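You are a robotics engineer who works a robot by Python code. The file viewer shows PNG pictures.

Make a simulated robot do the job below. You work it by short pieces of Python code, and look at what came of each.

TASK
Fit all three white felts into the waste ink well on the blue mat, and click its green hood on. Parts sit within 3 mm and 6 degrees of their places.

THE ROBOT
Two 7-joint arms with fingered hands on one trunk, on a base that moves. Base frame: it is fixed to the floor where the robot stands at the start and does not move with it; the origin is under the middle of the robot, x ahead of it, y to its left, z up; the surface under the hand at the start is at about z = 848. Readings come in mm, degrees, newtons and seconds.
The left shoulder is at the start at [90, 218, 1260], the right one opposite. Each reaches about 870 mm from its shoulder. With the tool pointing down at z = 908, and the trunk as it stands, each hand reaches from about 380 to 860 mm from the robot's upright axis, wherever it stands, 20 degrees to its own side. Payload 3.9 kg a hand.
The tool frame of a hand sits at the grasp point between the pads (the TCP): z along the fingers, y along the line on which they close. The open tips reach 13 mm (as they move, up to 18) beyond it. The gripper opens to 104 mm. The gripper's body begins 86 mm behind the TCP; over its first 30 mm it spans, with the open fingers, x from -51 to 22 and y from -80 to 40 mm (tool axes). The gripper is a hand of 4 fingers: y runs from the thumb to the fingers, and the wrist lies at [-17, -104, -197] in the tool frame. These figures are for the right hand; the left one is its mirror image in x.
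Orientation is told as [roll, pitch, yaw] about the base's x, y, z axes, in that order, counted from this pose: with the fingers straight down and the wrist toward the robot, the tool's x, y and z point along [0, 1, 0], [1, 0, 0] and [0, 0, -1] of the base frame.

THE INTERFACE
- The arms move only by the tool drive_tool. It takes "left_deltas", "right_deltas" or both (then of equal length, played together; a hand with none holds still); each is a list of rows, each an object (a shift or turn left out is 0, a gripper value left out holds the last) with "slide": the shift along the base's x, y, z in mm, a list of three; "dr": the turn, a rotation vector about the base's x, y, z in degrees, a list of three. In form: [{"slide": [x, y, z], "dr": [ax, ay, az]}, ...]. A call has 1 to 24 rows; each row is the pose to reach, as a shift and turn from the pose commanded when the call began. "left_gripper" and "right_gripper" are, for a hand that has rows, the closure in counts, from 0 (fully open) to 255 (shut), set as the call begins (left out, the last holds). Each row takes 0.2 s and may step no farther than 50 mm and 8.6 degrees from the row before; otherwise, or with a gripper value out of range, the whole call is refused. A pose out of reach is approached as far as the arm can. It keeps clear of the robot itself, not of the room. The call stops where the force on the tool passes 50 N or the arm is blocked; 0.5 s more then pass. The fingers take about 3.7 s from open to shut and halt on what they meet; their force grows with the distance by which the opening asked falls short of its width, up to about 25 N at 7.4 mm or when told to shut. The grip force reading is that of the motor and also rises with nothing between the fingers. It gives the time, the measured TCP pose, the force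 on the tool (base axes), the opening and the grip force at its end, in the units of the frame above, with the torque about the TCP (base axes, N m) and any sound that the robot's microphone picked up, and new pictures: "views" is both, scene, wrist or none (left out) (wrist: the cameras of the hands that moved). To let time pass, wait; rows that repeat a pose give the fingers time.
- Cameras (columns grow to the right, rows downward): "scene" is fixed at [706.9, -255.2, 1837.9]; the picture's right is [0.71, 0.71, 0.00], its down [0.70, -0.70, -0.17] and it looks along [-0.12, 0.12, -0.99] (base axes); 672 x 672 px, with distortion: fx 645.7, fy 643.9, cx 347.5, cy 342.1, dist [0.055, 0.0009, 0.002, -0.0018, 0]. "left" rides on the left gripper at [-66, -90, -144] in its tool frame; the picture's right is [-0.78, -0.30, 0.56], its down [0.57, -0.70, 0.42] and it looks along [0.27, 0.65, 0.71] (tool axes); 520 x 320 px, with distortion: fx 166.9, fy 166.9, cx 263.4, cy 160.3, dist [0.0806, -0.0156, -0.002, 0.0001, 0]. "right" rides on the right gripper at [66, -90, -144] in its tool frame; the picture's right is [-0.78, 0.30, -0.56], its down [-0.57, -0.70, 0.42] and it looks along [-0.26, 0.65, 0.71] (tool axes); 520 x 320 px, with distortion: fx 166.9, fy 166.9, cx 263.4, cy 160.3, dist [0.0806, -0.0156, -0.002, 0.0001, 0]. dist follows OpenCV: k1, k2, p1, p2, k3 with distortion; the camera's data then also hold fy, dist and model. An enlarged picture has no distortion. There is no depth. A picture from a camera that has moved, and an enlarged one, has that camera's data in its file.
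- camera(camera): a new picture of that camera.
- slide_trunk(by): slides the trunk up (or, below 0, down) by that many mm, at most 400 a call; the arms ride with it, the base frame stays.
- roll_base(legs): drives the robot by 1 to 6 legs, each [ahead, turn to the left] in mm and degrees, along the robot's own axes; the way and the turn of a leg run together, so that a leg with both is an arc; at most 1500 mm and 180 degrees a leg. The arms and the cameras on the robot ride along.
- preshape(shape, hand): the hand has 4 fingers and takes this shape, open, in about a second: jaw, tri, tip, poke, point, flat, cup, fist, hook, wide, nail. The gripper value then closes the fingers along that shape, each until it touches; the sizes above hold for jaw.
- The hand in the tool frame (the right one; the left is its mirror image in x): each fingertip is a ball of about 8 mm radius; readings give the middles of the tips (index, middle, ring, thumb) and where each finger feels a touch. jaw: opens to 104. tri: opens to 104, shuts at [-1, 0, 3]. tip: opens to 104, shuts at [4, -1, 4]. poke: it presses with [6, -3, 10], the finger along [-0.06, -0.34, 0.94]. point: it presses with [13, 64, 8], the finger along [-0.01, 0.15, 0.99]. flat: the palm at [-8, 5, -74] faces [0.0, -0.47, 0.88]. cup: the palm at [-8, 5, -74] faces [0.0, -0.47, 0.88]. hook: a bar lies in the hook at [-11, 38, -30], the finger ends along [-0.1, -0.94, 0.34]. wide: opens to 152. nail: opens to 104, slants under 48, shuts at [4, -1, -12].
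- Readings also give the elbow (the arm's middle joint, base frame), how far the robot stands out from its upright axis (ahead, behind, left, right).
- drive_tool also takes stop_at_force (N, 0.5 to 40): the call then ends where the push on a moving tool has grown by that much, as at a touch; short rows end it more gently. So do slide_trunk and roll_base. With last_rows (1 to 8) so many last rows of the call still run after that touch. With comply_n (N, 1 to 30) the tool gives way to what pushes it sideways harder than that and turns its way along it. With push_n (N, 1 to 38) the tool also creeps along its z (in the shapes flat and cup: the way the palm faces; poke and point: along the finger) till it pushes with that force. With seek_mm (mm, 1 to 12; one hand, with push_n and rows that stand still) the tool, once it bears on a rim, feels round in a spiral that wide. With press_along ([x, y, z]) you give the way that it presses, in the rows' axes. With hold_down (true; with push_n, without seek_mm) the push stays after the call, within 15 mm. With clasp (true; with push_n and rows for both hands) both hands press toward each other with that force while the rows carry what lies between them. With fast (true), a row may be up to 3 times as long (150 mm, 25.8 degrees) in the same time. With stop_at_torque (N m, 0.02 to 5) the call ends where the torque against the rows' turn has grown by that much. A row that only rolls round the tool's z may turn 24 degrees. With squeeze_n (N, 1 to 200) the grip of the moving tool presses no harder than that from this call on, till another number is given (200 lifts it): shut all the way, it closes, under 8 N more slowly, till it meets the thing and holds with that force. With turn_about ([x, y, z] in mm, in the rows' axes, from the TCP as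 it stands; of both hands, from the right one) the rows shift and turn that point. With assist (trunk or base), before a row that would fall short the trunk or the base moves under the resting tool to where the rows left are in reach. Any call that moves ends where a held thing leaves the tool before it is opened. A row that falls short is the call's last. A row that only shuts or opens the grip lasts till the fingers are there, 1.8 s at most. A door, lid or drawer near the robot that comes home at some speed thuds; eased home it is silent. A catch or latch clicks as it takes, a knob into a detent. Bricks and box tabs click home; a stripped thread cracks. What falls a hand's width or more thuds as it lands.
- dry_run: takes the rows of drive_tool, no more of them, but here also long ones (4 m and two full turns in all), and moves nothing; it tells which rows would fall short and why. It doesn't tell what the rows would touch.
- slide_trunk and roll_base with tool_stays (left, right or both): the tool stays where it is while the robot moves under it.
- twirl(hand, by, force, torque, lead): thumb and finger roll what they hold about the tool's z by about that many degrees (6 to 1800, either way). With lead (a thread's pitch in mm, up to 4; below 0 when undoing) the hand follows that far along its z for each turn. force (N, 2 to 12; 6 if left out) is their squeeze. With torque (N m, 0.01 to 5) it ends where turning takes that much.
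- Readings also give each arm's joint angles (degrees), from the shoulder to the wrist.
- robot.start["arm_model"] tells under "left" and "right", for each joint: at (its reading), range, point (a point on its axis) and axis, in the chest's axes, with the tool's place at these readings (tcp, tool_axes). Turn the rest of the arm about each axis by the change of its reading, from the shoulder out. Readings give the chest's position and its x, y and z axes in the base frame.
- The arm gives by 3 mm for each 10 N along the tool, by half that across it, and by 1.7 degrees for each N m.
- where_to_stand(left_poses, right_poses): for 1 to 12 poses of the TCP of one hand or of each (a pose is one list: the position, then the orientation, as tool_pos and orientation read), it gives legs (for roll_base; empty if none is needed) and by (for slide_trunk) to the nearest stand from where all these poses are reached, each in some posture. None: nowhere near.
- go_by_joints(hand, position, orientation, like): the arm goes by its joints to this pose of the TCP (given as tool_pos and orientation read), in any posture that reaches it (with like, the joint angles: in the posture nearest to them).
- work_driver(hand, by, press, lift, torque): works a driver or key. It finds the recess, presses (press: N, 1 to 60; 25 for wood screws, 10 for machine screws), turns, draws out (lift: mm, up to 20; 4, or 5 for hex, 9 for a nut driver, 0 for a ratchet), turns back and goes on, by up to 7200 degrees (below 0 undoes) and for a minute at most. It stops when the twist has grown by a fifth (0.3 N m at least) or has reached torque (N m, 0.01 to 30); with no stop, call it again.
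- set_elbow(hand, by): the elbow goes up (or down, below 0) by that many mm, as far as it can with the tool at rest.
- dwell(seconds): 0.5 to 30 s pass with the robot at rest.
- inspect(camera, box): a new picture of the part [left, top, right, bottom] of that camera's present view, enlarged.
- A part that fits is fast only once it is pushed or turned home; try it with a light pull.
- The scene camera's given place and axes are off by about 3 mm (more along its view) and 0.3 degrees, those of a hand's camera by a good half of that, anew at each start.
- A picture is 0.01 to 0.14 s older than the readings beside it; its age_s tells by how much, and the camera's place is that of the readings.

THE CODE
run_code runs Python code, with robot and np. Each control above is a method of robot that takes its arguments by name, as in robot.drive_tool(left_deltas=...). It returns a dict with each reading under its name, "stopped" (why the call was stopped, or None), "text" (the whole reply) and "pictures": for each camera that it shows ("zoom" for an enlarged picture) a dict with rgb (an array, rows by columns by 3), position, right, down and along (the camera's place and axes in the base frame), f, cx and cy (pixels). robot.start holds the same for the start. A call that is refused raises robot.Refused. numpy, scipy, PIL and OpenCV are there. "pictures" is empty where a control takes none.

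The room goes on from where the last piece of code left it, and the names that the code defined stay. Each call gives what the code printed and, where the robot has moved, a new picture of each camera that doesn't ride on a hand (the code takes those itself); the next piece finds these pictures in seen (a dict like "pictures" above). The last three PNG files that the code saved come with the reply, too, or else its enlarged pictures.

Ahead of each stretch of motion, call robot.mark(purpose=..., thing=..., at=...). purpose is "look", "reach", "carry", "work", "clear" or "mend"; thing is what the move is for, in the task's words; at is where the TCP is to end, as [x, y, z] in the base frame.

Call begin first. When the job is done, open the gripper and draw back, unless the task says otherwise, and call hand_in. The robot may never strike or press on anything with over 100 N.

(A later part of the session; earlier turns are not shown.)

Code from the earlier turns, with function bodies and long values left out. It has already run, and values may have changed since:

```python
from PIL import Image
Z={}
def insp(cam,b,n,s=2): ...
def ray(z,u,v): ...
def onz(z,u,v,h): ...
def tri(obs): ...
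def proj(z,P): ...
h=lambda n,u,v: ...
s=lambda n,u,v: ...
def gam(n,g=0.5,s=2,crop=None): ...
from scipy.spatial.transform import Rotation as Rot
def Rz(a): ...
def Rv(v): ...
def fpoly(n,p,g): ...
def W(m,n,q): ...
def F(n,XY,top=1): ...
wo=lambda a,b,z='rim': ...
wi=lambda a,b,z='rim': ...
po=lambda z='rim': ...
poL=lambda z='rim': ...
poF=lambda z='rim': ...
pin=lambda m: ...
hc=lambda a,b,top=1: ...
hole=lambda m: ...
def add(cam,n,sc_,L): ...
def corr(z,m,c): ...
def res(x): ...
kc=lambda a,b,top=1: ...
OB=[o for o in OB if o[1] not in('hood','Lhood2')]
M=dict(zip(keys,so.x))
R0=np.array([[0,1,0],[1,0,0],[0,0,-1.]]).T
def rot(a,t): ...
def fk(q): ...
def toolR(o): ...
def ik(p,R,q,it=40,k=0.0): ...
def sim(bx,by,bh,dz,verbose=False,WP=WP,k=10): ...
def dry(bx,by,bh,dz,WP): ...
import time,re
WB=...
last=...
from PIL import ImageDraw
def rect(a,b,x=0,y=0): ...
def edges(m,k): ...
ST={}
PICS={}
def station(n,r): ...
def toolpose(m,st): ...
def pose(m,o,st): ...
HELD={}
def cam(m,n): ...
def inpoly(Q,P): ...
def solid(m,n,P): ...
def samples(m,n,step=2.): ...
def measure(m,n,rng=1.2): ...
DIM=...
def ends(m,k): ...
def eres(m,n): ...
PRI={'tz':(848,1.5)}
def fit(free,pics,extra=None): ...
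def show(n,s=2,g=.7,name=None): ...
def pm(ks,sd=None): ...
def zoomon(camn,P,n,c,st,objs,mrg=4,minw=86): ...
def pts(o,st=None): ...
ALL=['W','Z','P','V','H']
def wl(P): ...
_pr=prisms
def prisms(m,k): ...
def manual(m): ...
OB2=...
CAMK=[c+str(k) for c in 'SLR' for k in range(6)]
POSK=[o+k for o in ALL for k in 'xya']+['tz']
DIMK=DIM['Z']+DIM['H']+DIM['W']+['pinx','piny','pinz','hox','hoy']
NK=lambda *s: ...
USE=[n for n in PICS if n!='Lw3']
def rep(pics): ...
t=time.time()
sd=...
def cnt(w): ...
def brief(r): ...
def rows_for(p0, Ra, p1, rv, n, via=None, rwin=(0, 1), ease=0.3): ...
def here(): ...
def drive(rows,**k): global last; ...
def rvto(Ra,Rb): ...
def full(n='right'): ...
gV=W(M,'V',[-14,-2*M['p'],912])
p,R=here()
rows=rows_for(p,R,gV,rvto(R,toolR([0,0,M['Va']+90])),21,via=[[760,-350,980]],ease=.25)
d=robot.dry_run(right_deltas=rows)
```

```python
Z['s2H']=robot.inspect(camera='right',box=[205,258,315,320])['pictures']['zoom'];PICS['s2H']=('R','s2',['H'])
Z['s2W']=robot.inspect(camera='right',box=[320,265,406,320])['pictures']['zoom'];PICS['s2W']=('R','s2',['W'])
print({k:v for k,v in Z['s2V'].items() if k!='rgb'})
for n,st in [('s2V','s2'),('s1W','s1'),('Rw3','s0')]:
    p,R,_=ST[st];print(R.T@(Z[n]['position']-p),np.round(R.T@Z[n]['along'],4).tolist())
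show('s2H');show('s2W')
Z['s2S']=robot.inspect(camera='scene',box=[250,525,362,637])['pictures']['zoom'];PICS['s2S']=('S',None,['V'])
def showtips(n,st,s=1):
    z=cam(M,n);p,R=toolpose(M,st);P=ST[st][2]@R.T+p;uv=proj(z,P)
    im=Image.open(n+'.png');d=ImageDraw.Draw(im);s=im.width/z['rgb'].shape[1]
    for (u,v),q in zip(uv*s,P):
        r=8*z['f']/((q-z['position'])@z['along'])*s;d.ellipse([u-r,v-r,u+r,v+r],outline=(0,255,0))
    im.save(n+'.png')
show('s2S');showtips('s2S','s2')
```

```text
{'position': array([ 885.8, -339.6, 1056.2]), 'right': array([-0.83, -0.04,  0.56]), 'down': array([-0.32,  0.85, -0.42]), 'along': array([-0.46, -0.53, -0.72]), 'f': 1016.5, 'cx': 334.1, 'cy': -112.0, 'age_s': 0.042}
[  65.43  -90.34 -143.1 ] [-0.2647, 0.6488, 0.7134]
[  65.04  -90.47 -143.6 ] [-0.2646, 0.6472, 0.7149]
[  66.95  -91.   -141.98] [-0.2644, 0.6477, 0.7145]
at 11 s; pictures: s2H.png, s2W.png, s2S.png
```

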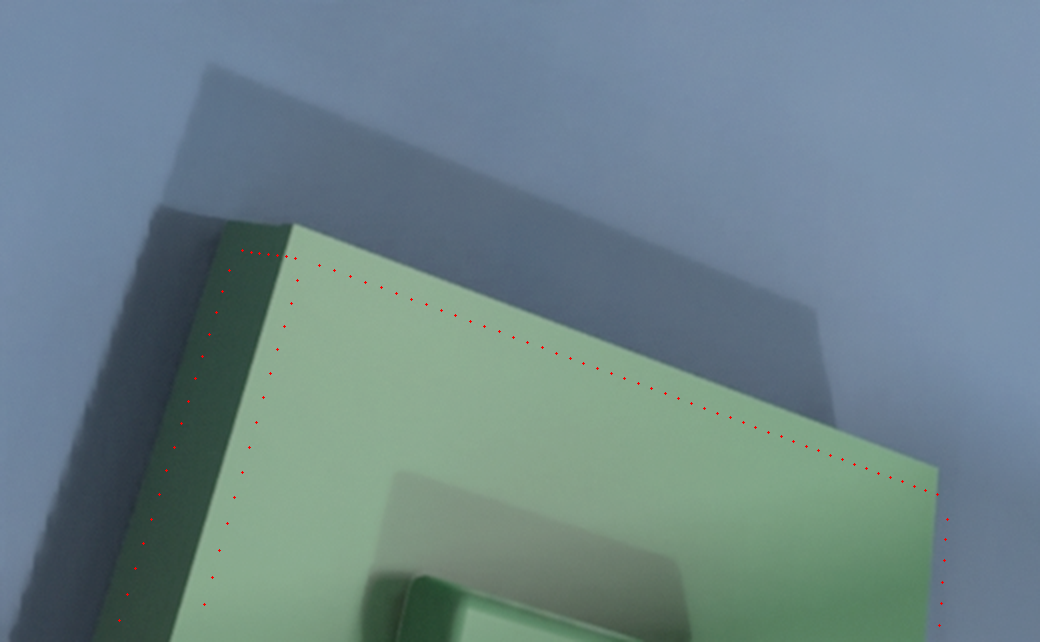

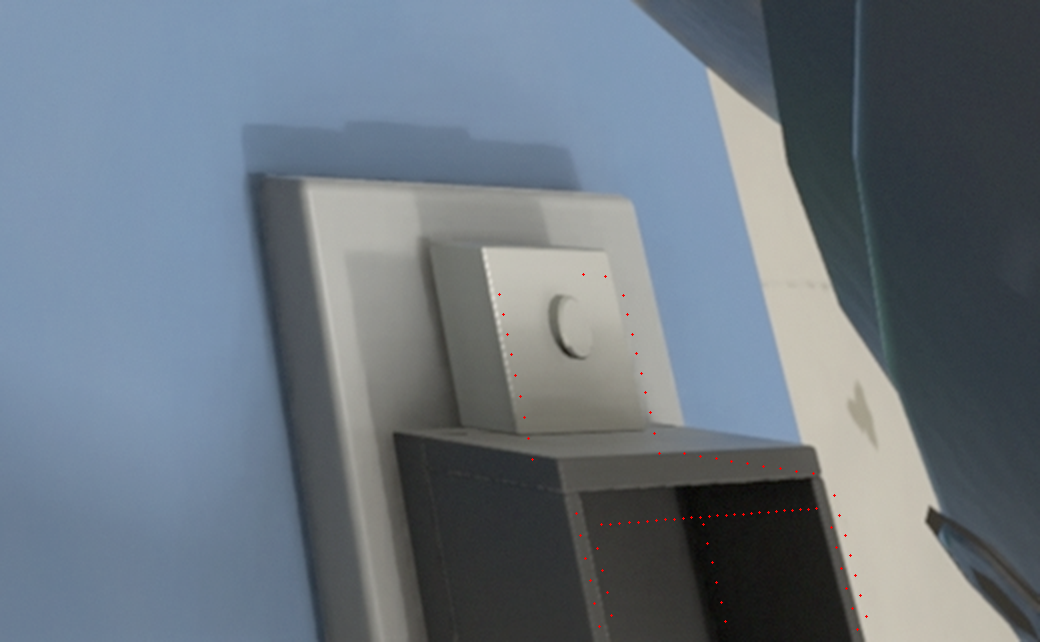

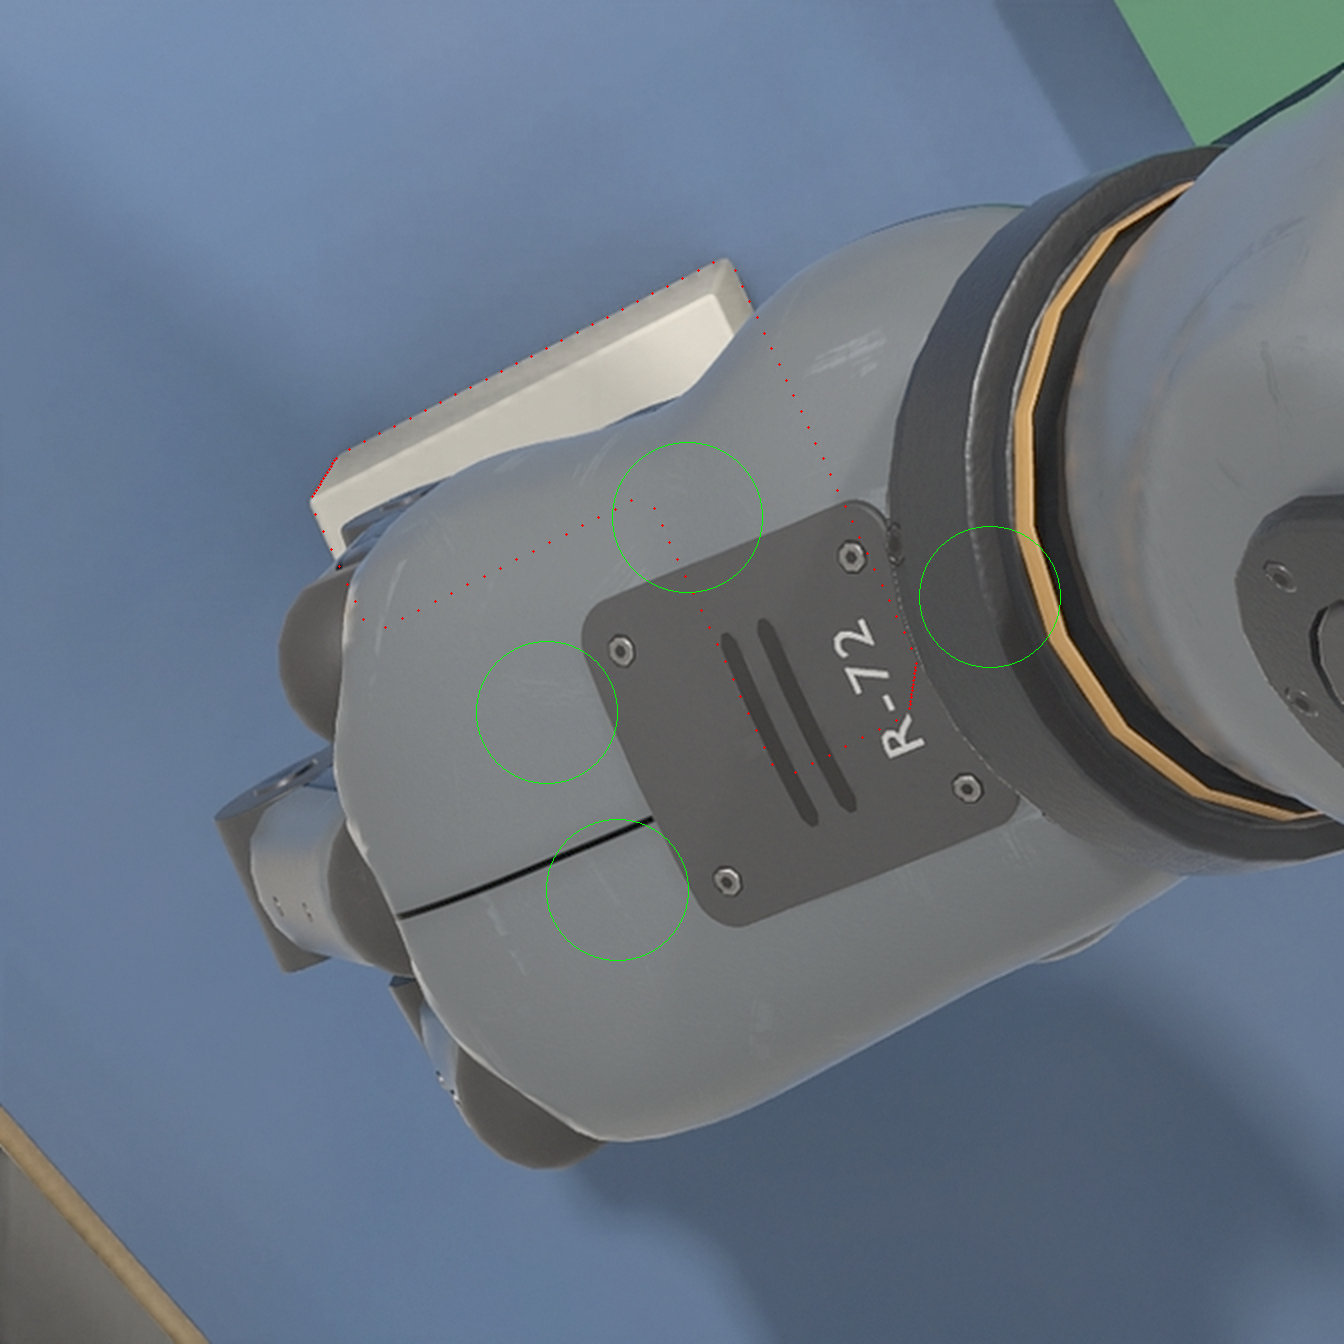

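```python
CM=np.array([65.9,-90.3,-143.6])
def camR(z):
    U,_,Vt=np.linalg.svd(np.array([z['right'],z['down'],z['along']]).T);return U@Vt
RM=Rot.from_matrix([ST[s][1].T@camR(Z[n]) for n,s in[('s2V','s2'),('s1W','s1'),('Rw3','s0')]]).mean().as_matrix()
RD={}
def station(n,r,z=None):
    if z is None: z=robot.camera(camera='right')['pictures']['right']
    R=camR(z)@RM.T;p=z['position']-R@CM
    pr,Rr,T=(np.array(r['right_tool_pos']),toolR(r['right_orientation']),np.array(r['right_fingertips'])) if isinstance(r,dict) else r
    RD[n]=(pr,Rr,T);ST[n]=(p,R,T);d=np.r_[pr-p,rvto(R,Rr)]
    for k in range(6): M[f'n{n}_{k}']=d[k]/2;PRI[f'n{n}_{k}']=(d[k]/2,.45 if k<3 else .06)
    print(n,'reading - camera',d)
for n,s_ in[('s2V','s2'),('s1W','s1'),('Rw3','s0')]: station(s_,ST[s_],Z[n])
OBs=list(OB2)
OB2=OBs+[('R','s2V',F('V',(4,0)),377/2,130/2),('R','s2V',F('V',(5,0),0),180/2,347/2),('R','s2V',F('V',(2,2),0),598/2,124/2),('R','s2H',hc(-1,-1),294/2,224/2),('R','s2H',hc(-1,1),939/2,467/2),('R','s2W',wi(1,-1),579/2,492/2),('R','s2W',wi(-1,-1),810/2,479/2)]
sd=fit(CAMK+POSK+DIMK+NK('s0','s1','s2'),USE,manual)
OB2=OBs;USE+=['s2V','s2H','s2W']
for n in USE: measure(M,n,.8)
sd=fit(CAMK+POSK+DIMK+NK('s0','s1','s2'),USE,manual)
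pm(CAMK+POSK+DIMK+NK('s0','s1','s2'),sd);rep(USE)
show('s2V');showtips('s2V','s2')
```

```text
s2 reading - camera [ 0.52 -0.03  0.38  0.07 -0.03  0.  ]
s1 reading - camera [ 0.1   0.87  0.11 -0.05 -0.04  0.06]
s0 reading - camera [ 0.73 -1.03  1.62  0.05 -0.04 -0.07]
{'S0': (-3.2, 1.36), 'S1': (-0.29, 1.53), 'S2': (-0.7, 1.44), 'S3': (0.17, 0.09), 'S4': (-0.04, 0.08), 'S5': (0.01, 0.08), 'L0': (2.13, 0.65), 'L1': (-2.16, 0.66), 'L2': (-1.96, 0.99), 'L3': (-0.01, 0.03), 'L4': (0.01, 0.04), 'L5': (-0.01, 0.08), 'R0': (-0.34, 0.53), 'R1': (-0.63, 0.57), 'R2': (-1.93, 0.98), 'R3': (-0.19, 0.06), 'R4': (-0.03, 0.05), 'R5': (0.02, 0.09), 'Wx': (561.24, 0.4), 'Wy': (-254.57, 0.42), 'Wa': (-1.21, 0.09), 'Zx': (739.77, 0.45), 'Zy': (-224.66, 0.46), 'Za': (15.83, 0.11), 'Px': (891.16, 0.59), 'Py': (-231.35, 0.57), 'Pa': (-13.55, 0.14), 'Vx': (770.52, 0.43), 'Vy': (-434.16, 0.42), 'Va': (161.37, 0.13), 'Hx': (750.29, 0.43), 'Hy': (-290.33, 0.42), 'Ha': (75.35, 0.09), 'tz': (848.07, 1.01), 'p': (17.98, 0.03), 'g': (0.43, 0.03), 'H': (31.64, 0.11), 'HW': (31.02, 0.05), 'HL': (48.98, 0.08), 'HH': (17.75, 0.11), 'kW': (6.01, 0.07), 'kL': (19.71, 0.15), 'kx': (0.37, 0.08), 'ky': (-5.39, 0.17), 'kH': (10.05, 0.31), 'WW': (30.45, 0.05), 'WL': (48.4, 0.07), 't': (3.2, 0.04), 'ty': (3.22, 0.04), 'plate': (856.88, 1.06), 'rim': (877.75, 0.99), 'flo': (860.7, 1.02), 'pox': (9.51, 0.07), 'poy': (27.25, 0.08), 'tabw': (14.94, 0.05), 'tabl': (68.56, 0.1), 'tabz': (863.84, 1.01), 'pinx': (17.04, 0.12), 'piny': (35.09, 0.14), 'pinz': (906.27, 1.04), 'hox': (16.92, 0.16), 'hoy': (34.99, 0.2), 'ns0_0': (0.48, 0.39), 'ns0_1': (-0.47, 0.4), 'ns0_2': (1.07, 0.36), 'ns0_3': (0.01, 0.05), 'ns0_4': (-0.03, 0.05), 'ns0_5': (-0.03, 0.04), 'ns1_0': (-0.03, 0.39), 'ns1_1': (0.44, 0.39), 'ns1_2': (0.11, 0.32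), 'ns1_3': (-0.0, 0.05), 'ns1_4': (-0.01, 0.05), 'ns1_5': (0.02, 0.04), 'ns2_0': (0.2, 0.44), 'ns2_1': (0.08, 0.44), 'ns2_2': (-0.0, 0.37), 'ns2_3': (0.02, 0.06), 'ns2_4': (-0.01, 0.05), 'ns2_5': (0.01, 0.04)}
{'S': {'Z': (102, 0.04), 'H': (7, 0.01)}, 'P': {'P': (131, 0.05)}, 'V': {'V': (124, 0.03)}, 'hood': {'Z': (52, 0.07), 'V': (9, 0.09), 'H': (200, 0.03)}, 'well2': {'W': (278, 0.14)}, 'LV': {'V': (187, 0.05)}, 'LPS': {'Z': (167, 0.03), 'P': (137, 0.04), 'H': (207, 0.01)}, 'Lhood2': {'Z': (42, 0.05), 'H': (273, 0.02)}, 'Lw4': {'W': (143, 0.1), 'Z': (6, 0.14)}, 'Rwell2': {'W': (376, 0.08), 'H': (74, 0.06)}, 'Rw3': {'W': (380, 0.05)}, 's1W': {'W': (261, 0.09)}, 's1ZP': {'Z': (169, 0.08), 'P': (134, 0.13)}, 's2V': {'V': (90, 0.08)}, 's2H': {'H': (97, 0.03)}, 's2W': {'W': (82, 0.05)}}
at 11 s; pictures: s2V.png
```

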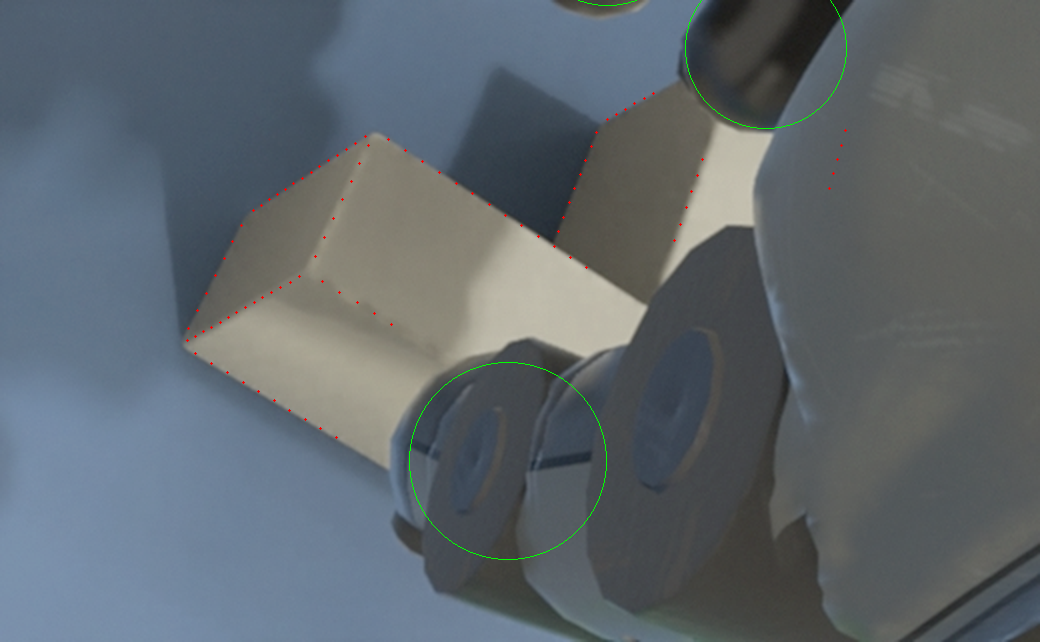

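```python
p,R=toolpose(M,'s2');g=W(M,'V',[-13.3,-2*M['p']+.7,877.6]);print(p,g)
drive(rows_for(p,R,g,rvto(R,toolR([0,0,M['Va']+90])),7,via=[g+[0,0,15]]),stop_at_force=5)
if not last['stopped']:
    drive([{}],right_gripper=255,squeeze_n=10)
station('s3',last)
zoomon('right',pts('V'),'s3V','R','s3',['V']);show('s3V');showtips('s3V','s3')
```

```text
[ 794.58 -403.69  912.52] [ 794.38 -405.01  877.6 ]
stopped: None
{'tool_pos': [793.7, -405.3, 876.0], 'orientation': [0.3, 0.0, -108.6], 'wrist_force': [0.3, -0.3, -0.6], 'torque': [-0.03, 0.0, -0.03], 'width': 31.2, 'grip_force': 0.0, 'shape': 'tri', 'fingertips': [[9.8, 25.2, 3.8], [-10.9, 24.1, 4.1], [-30.0, -6.7, -54.4], [0.0, -26.4, 3.0]], 'joint angles': [40.3, 44.6, -19.7, 38.7, 16.6, -93.9, 111.3], 'elbow': [470.8, -231.6, 1110.0]} 12.7 [106.6, 80.9, 1242.2]
>> right joints allow a turn about the tool's z of [10.0, -150.0]
stopped: None
{'tool_pos': [793.9, -404.1, 877.6], 'orientation': [0.3, 0.0, -108.6], 'wrist_force': [0.2, -0.4, -0.4], 'mean force': [0.0, -0.17, 0.21], 'torque': [0.02, -0.01, 0.01], 'width': 12.4, 'grip_force': 10.3, 'shape': 'tri', 'fingertips': [[7.5, 12.9, 3.5], [-10.2, 13.8, 2.3], [-29.0, -6.0, -58.8], [0.6, -14.6, 3.3]], 'touch': [[8.2, 8.1, 4.4], [-11.4, 8.1, 2.5], None, [0.7, -8.5, 3.4]], 'joint angles': [40.3, 44.7, -19.7, 38.8, 16.6, -93.9, 111.3], 'elbow': [470.8, -231.6, 1110.0]} 14.2 [106.6, 80.9, 1242.2]
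>> right joints allow a turn about the tool's z of [10.0, -150.0]
s3 reading - camera [ 1.46  0.42  0.85  0.1  -0.05 -0.1 ]
at 14 s; pictures: scene, s3V.png
```

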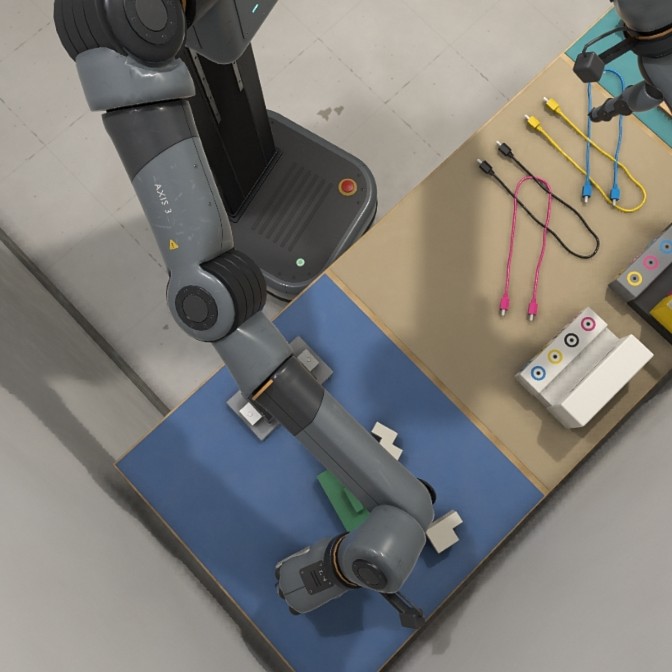

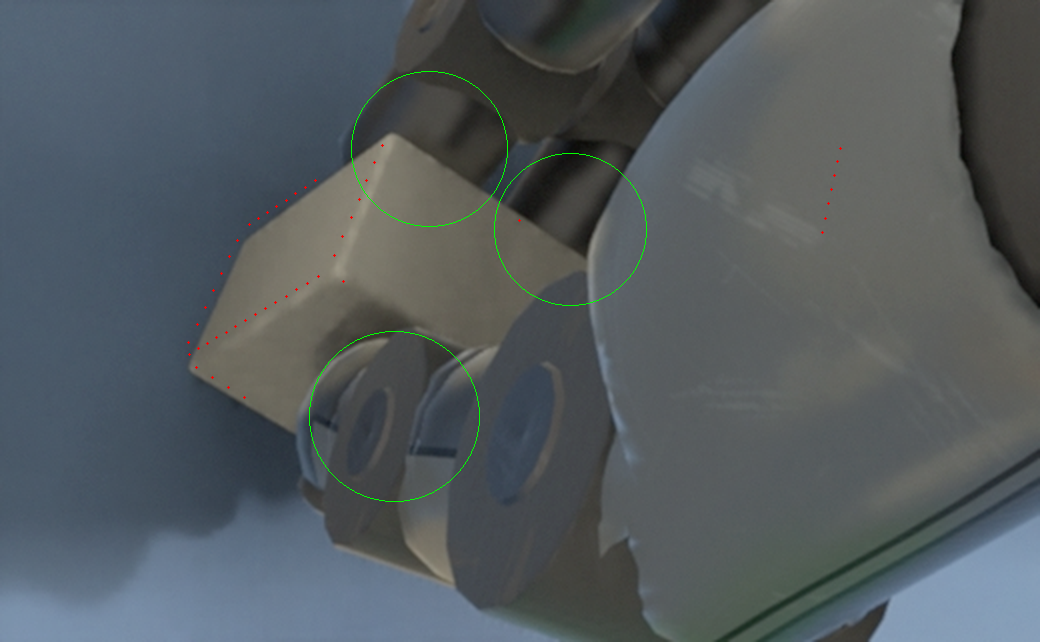

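```python
def solid(m,n,P):
    c,st,objs=PICS[n];s=np.zeros(P.shape[:-1],bool)
    for o in objs:
        p,R=pose(m,o,st);L=(P-p)@R;t=np.zeros_like(s)
        for Q,z0,z1,r,sg in prisms(m,o[0]):
            i=inpoly(Q,L)&(L[...,2]>z0)&(L[...,2]<z1)
            t=(t|i) if sg>0 else (t&~i)
        if o=='W':
            t|=(np.hypot(L[...,0]-m['pinx'],L[...,1]-m['piny'])<5.5)&(L[...,2]<m['pinz']+1)&(L[...,2]>m['rim'])
        s|=t
    if n in MASK:
        uv=proj(cam(m,n),P[:,0])*2;ok=np.zeros(len(uv),bool)
        for Q in MASK[n]: ok|=inpoly(np.array(Q,float),uv)
        s|=~ok[:,None]
    elif st in ST:
        p,R=toolpose(m,st);L=(P-p)@R;T=ST[st][2]
        for a,b,rr,gr in[(T[0],np.array([13,T[0,1]*.4+35,-40]),6,7),(T[1],np.array([-11,T[1,1]*.4+35,-40]),6,7),(T[3]+[0,-2,0],np.array([0,T[3,1]*.3-25,-65]),10,10)]:
            d=b-a;t=np.clip((L-a)@d/(d@d),0,1);s|=np.linalg.norm(L-a-t[...,None]*d,axis=-1)<rr+gr*t
    return s
MASK={}
def hold(o,src,st):
    p,R=toolpose(M,st);po_,Ro=pose(M,src,st);HELD[o]=(R.T@(po_-p),R.T@Ro)
    for k in range(6): M[f'{o}_{k}']=0.;PRI[f'{o}_{k}']=(0,1.5)
HK=lambda o:[f'{o}_{k}' for k in range(6)]
Z['s3H']=robot.inspect(camera='right',box=[215,240,325,320])['pictures']['zoom'];PICS['s3H']=('R','s3',['H'])
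Z['s3W']=robot.inspect(camera='right',box=[335,255,425,320])['pictures']['zoom'];PICS['s3W']=('R','s3',['W'])
Z['s3S']=robot.inspect(camera='scene',box=[250,525,362,637])['pictures']['zoom'];PICS['s3S']=('S',None,['V'])
show('s3H');show('s3W');show('s3S')
```

```text
at 14 s; pictures: s3H.png, s3W.png, s3S.png
```

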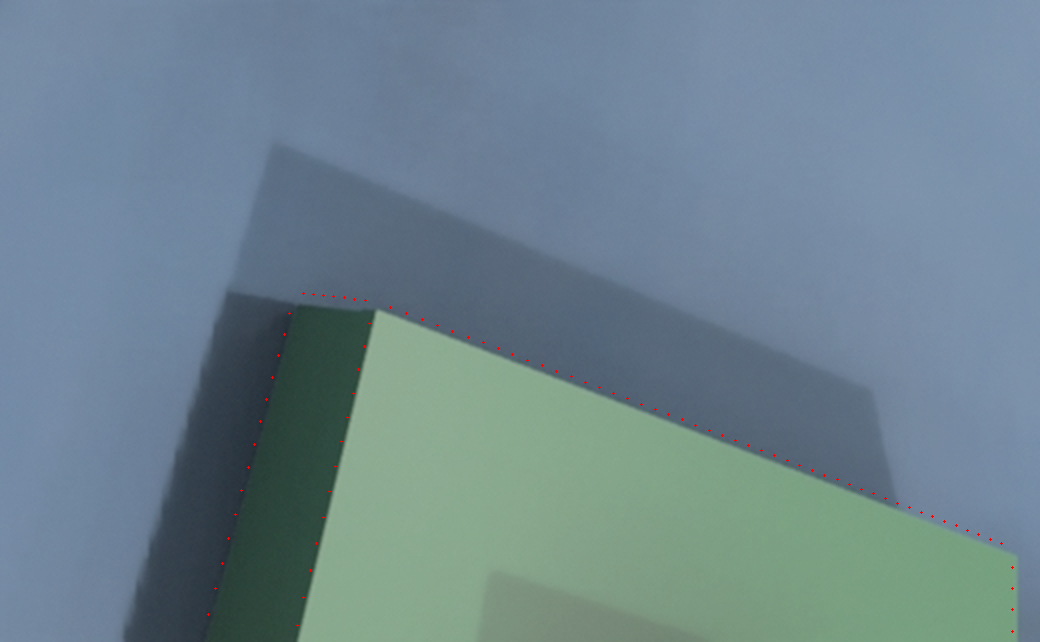

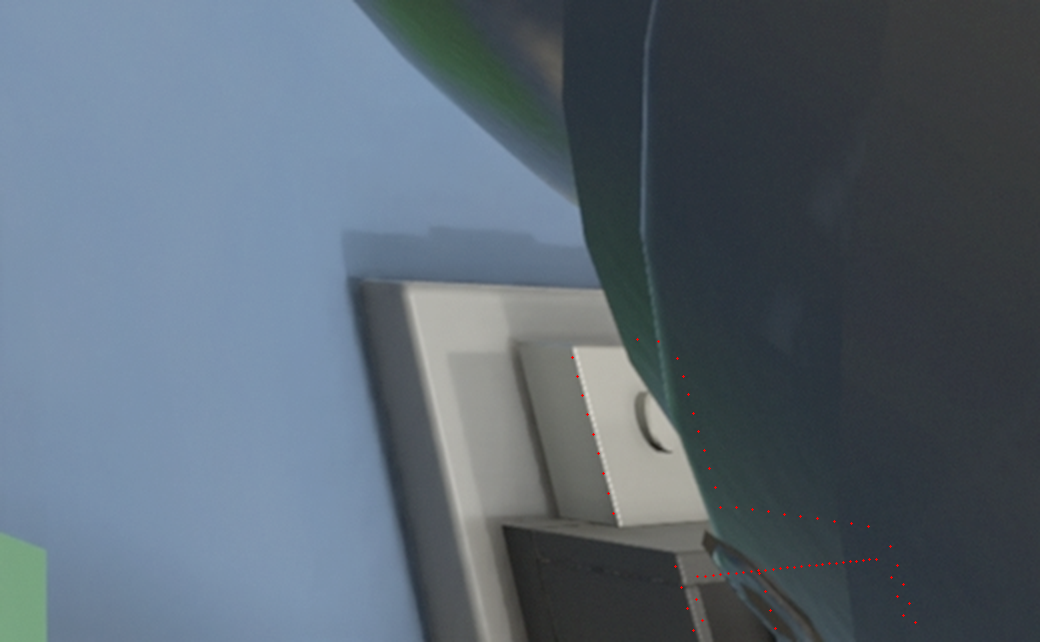

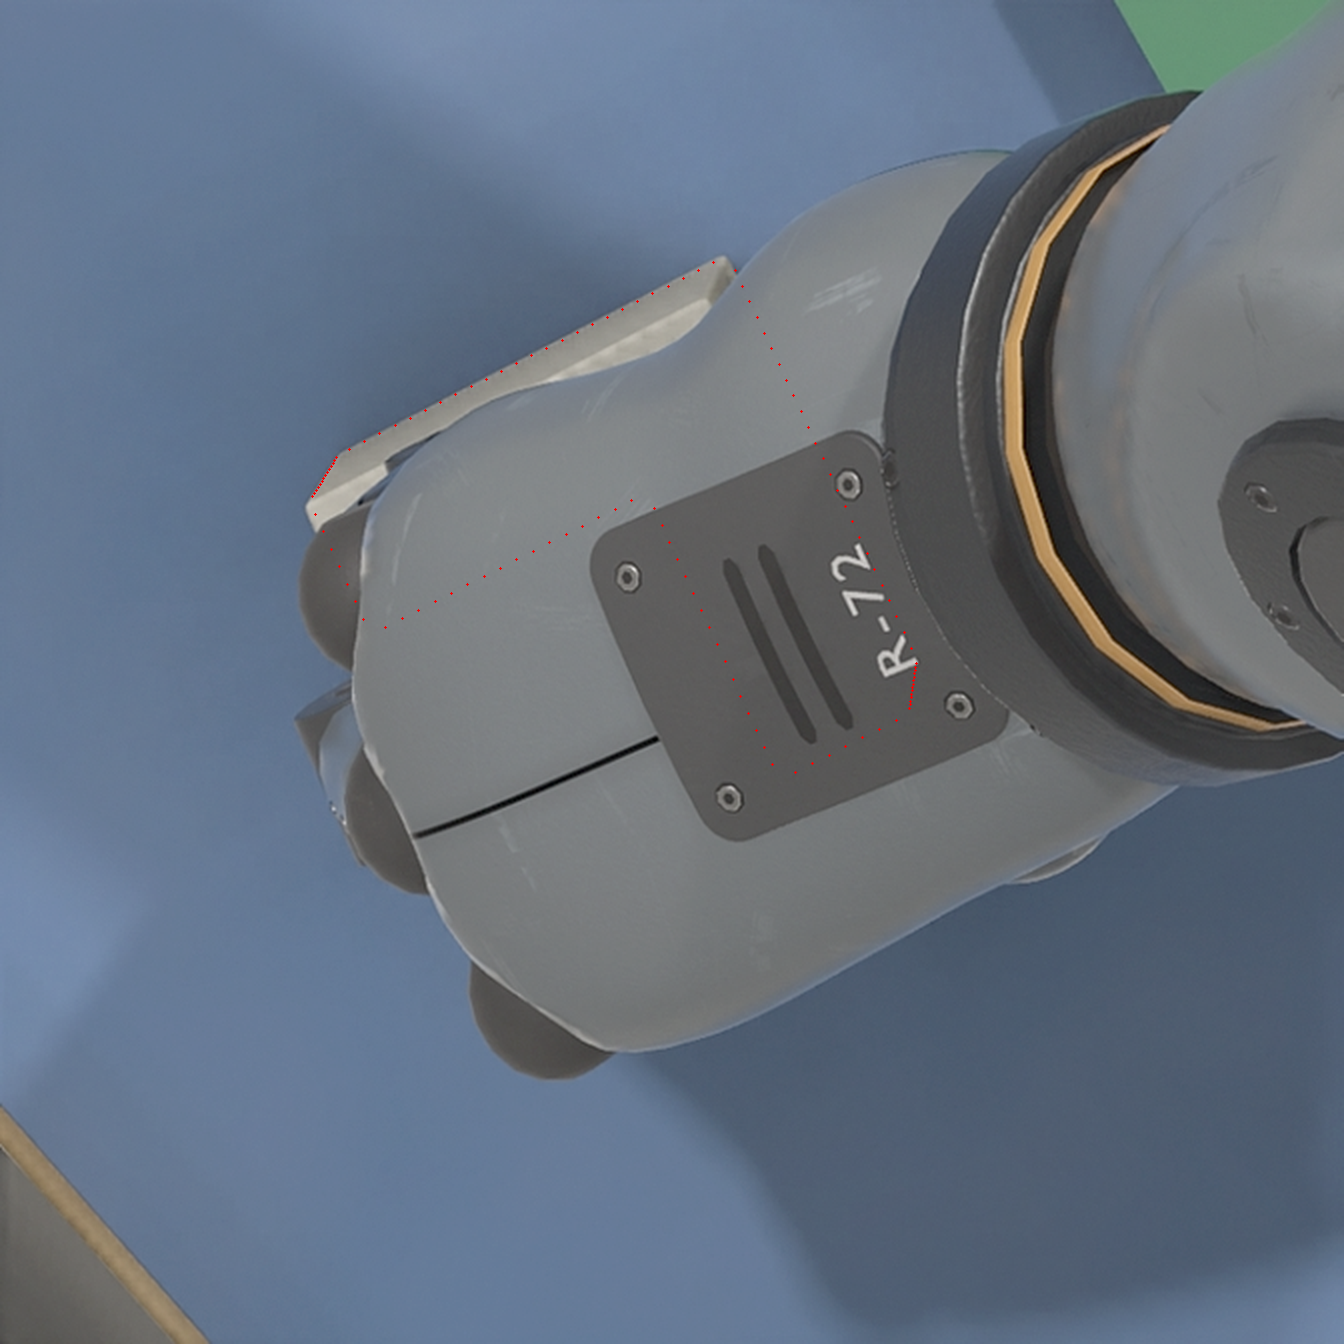

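```python
MASK['s3S']=[[(295,510),(330,440),(730,240),(742,272),(690,325),(380,460),(320,515)]]
MASK['s3W']=[[(300,250),(590,280),(695,520),(690,640),(300,640)]]
for n in['s3H','s3W']: measure(M,n,1.8)
fit(NK('s3'),['s3H','s3W']);pm(NK('s3'))
hold('Vh','V','s3');PICS['s3V']=('R','s3',['Vh']);PICS['s3S']=('S','s3',['Vh'])
MASK['s3V']=[[(150,380),(230,200),(390,100),(585,240),(575,275),(480,330),(330,330),(290,440)]]
for rg in(1.5,.7):
    for n in['s3H','s3W','s3V','s3S']: measure(M,n,rg)
    sd=fit(NK('s3')+HK('Vh'),['s3H','s3W','s3V','s3S'])
pm(NK('s3')+HK('Vh'),sd);rep(['s3H','s3W','s3V','s3S']);show('s3V')
def target(o,dx=0,dy=0,dz=0,da=0):
    v=np.array([M[k] for k in HK(o)]);p0,Rr=HELD[o];pl=v[:3]+Rv(v[3:])@p0;Rl=Rv(v[3:])@Rr
    Rt=Rz(M['Wa']+da)@Rl.T;return W(M,'W',[dx,dy,(M['rim'] if o[0]=='H' else M['flo'])+dz])-Rt@pl,Rt
def ori(R): return Rot.from_matrix(R@R0.T).as_euler('xyz',degrees=True)
pt,Rt=target('Vh',0,2.5,25);print(pt,ori(Rt))
p,R=toolpose(M,'s3')
mid=np.array([690,-355,940.])
r1=rows_for(p,R,mid,[0,0,85],16,via=[p+[0,0,55],p+[-10,5,62]],rwin=(.17,1),ease=.2)
r2=rows_for(mid,R,pt,[0,0,112.4],17,via=[pt+[15,-5,25]],ease=.2)
rr=r1[1::3]+[r1[-1]]+[{'slide':list(np.array(a['slide'])+mid-p),'dr':[0,0,a['dr'][2]+85]} for a in r2[1::3]]
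rr+=[{'slide':list(np.array(w[1:4])-p),'dr':[0,0,w[4]+108.6]} for w in [WB[i] for i in (5,8,10,11,13,14,16,17,18,19,21,22)]]
print(robot.dry_run(right_deltas=rr)['text'])
for a in r1: print(a)
```

```text
{'ns3_0': 0.85, 'ns3_1': -0.47, 'ns3_2': 0.21, 'ns3_3': 0.04, 'ns3_4': -0.02, 'ns3_5': -0.05}
{'ns3_0': (0.69, 0.18), 'ns3_1': (-0.45, 0.07), 'ns3_2': (0.07, 0.24), 'ns3_3': (0.04, 0.06), 'ns3_4': (-0.01, 0.05), 'ns3_5': (-0.05, 0.05), 'Vh_0': (0.08, 0.15), 'Vh_1': (0.41, 0.28), 'Vh_2': (-0.81, 0.4), 'Vh_3': (1.74, 0.44), 'Vh_4': (-0.81, 0.32), 'Vh_5': (-0.48, 0.21)}
{'s3H': {'H': (82, 0.02)}, 's3W': {'W': (11, 0.11)}, 's3V': {'Vh': (58, 0.06)}, 's3S': {'Vh': (40, 0.02)}}
[ 548.34 -287.11  913.77] [ 1.11 -1.81 88.36]
every row is in reach
right fingertips at the last pose, as now bent (base frame): [[574.0, -249.0, 903.0], [575.0, -268.0, 904.0], [553.0, -287.0, 966.0], [546.0, -257.0, 904.0]]
{'slide': [-0.004, 0.002, 1.899], 'dr': [0.0, 0.0, 0.0]}
{'slide': [-0.077, 0.038, 7.594], 'dr': [0.0, 0.0, 0.0]}
{'slide': [-0.503, 0.249, 17.073], 'dr': [0.0, 0.0, 0.118]}
{'slide': [-2.066, 1.018, 29.011], 'dr': [0.0, 0.0, 2.468]}
{'slide': [-5.919, 2.902, 40.33], 'dr': [0.0, 0.0, 7.83]}
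{'slide': [-13.174, 6.435, 49.298], 'dr': [0.0, 0.0, 15.617]}
{'slide': [-22.835, 11.127, 54.892], 'dr': [0.0, 0.0, 23.618]}
{'slide': [-33.362, 16.231, 58.134], 'dr': [0.0, 0.0, 31.619]}
{'slide': [-44.152, 21.457, 60.081], 'dr': [0.0, 0.0, 39.62]}
{'slide': [-55.034, 26.722, 61.297], 'dr': [0.0, 0.0, 47.62]}
{'slide': [-65.949, 32.0, 62.076], 'dr': [0.0, 0.0, 55.621]}
{'slide': [-76.879, 37.283, 62.581], 'dr': [0.0, 0.0, 63.622]}
{'slide': [-87.748, 42.533, 62.905], 'dr': [0.0, 0.0, 71.623]}
{'slide': [-96.295, 46.661, 63.077], 'dr': [0.0, 0.0, 78.975]}
{'slide': [-101.423, 49.137, 63.155], 'dr': [0.0, 0.0, 83.494]}
{'slide': [-103.134, 49.963, 63.177], 'dr': [0.0, 0.0, 85.0]}
at 14 s; pictures: scene, s3V.png
```

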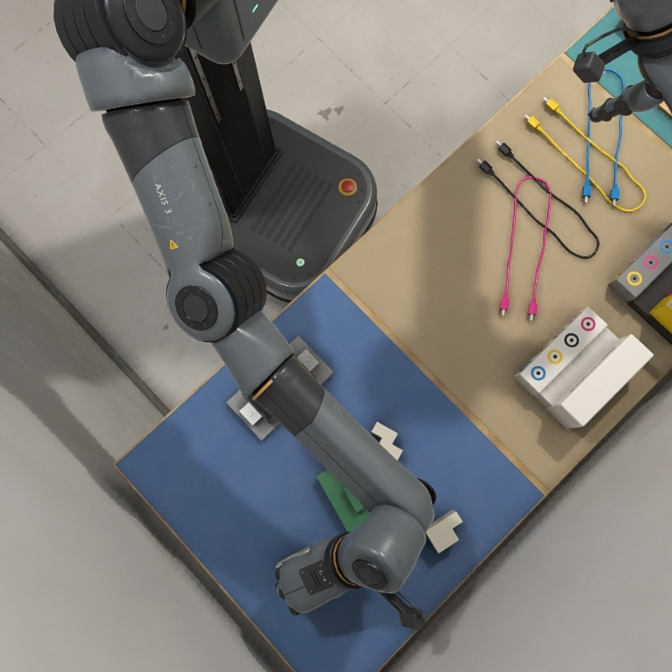

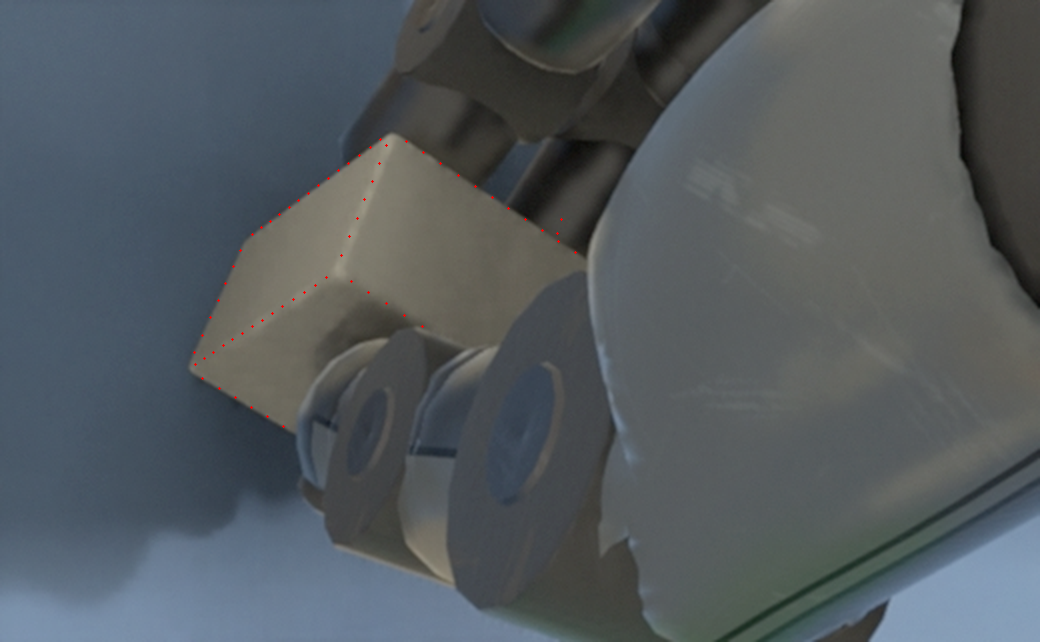

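```python
robot.mark(purpose='carry',thing='V-shaped white felt into the waste ink well',at=[548,-289,889])
drive(r1)
if not last['stopped'] and last['right_width']>9:
    p,R=here()
    drive(rows_for(p,R,pt,rvto(R,Rt),18,via=[pt+[15,-5,25]],ease=.22))
station('s4',last)
zoomon('right',pts('Vh','s4'),'s4V','R','s4',['Vh','W'])
zoomon('right',pts('W'),'s4W','R','s4',['Vh','W'])
Z['s4S']=robot.inspect(camera='scene',box=[224,331,336,443])['pictures']['zoom'];PICS['s4S']=('S','s4',['Vh','W'])
show('s4V');show('s4W');show('s4S')
```

```text
stopped: None
{'tool_pos': [690.9, -354.2, 940.3], 'orientation': [-0.2, -0.2, -23.8], 'wrist_force': [0.6, 0.9, -0.1], 'torque': [0.0, -0.06, -0.05], 'width': 12.8, 'grip_force': 9.7, 'shape': 'tri', 'fingertips': [[7.5, 12.9, 3.5], [-11.0, 12.9, 3.4], [-30.6, -3.3, -63.7], [0.3, -16.2, 2.5]], 'touch': [[7.8, 7.4, 3.8], [-11.2, 7.4, 3.1], None, [-0.3, -8.5, 3.4]], 'joint angles': [-21.6, 62.5, 12.3, 111.8, 35.0, -65.2, 52.0], 'elbow': [239.9, -379.5, 1119.2]} 17.9 [106.8, 82.9, 1243.4]
>> right joints allow a turn about the tool's z of [120.0, -210.0]
stopped: None
{'tool_pos': [548.9, -287.2, 914.5], 'orientation': [1.3, -1.8, 88.6], 'wrist_force': [0.8, -0.1, -0.8], 'torque': [-0.01, -0.01, 0.01], 'width': 12.7, 'grip_force': 9.8, 'shape': 'tri', 'fingertips': [[7.5, 12.9, 3.5], [-11.0, 12.9, 3.4], [-30.6, -3.3, -63.7], [0.3, -16.2, 2.5]], 'touch': [[7.1, 7.2, 4.2], [-11.6, 8.2, 2.9], None, [0.3, -10.3, 3.5]], 'joint angles': [-31.5, 66.7, 25.7, 107.5, 109.6, -82.6, -78.7], 'elbow': [216.0, -396.6, 1155.2]} 21.9 [107.3, 82.0, 1242.8]
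>> right joints allow a turn about the tool's z of [170.0, -130.0]
s4 reading - camera [ 1.39 -1.19  0.08 -0.13 -0.04 -0.  ]
at 22 s; pictures: scene, s4V.png, s4W.png, s4S.png
```

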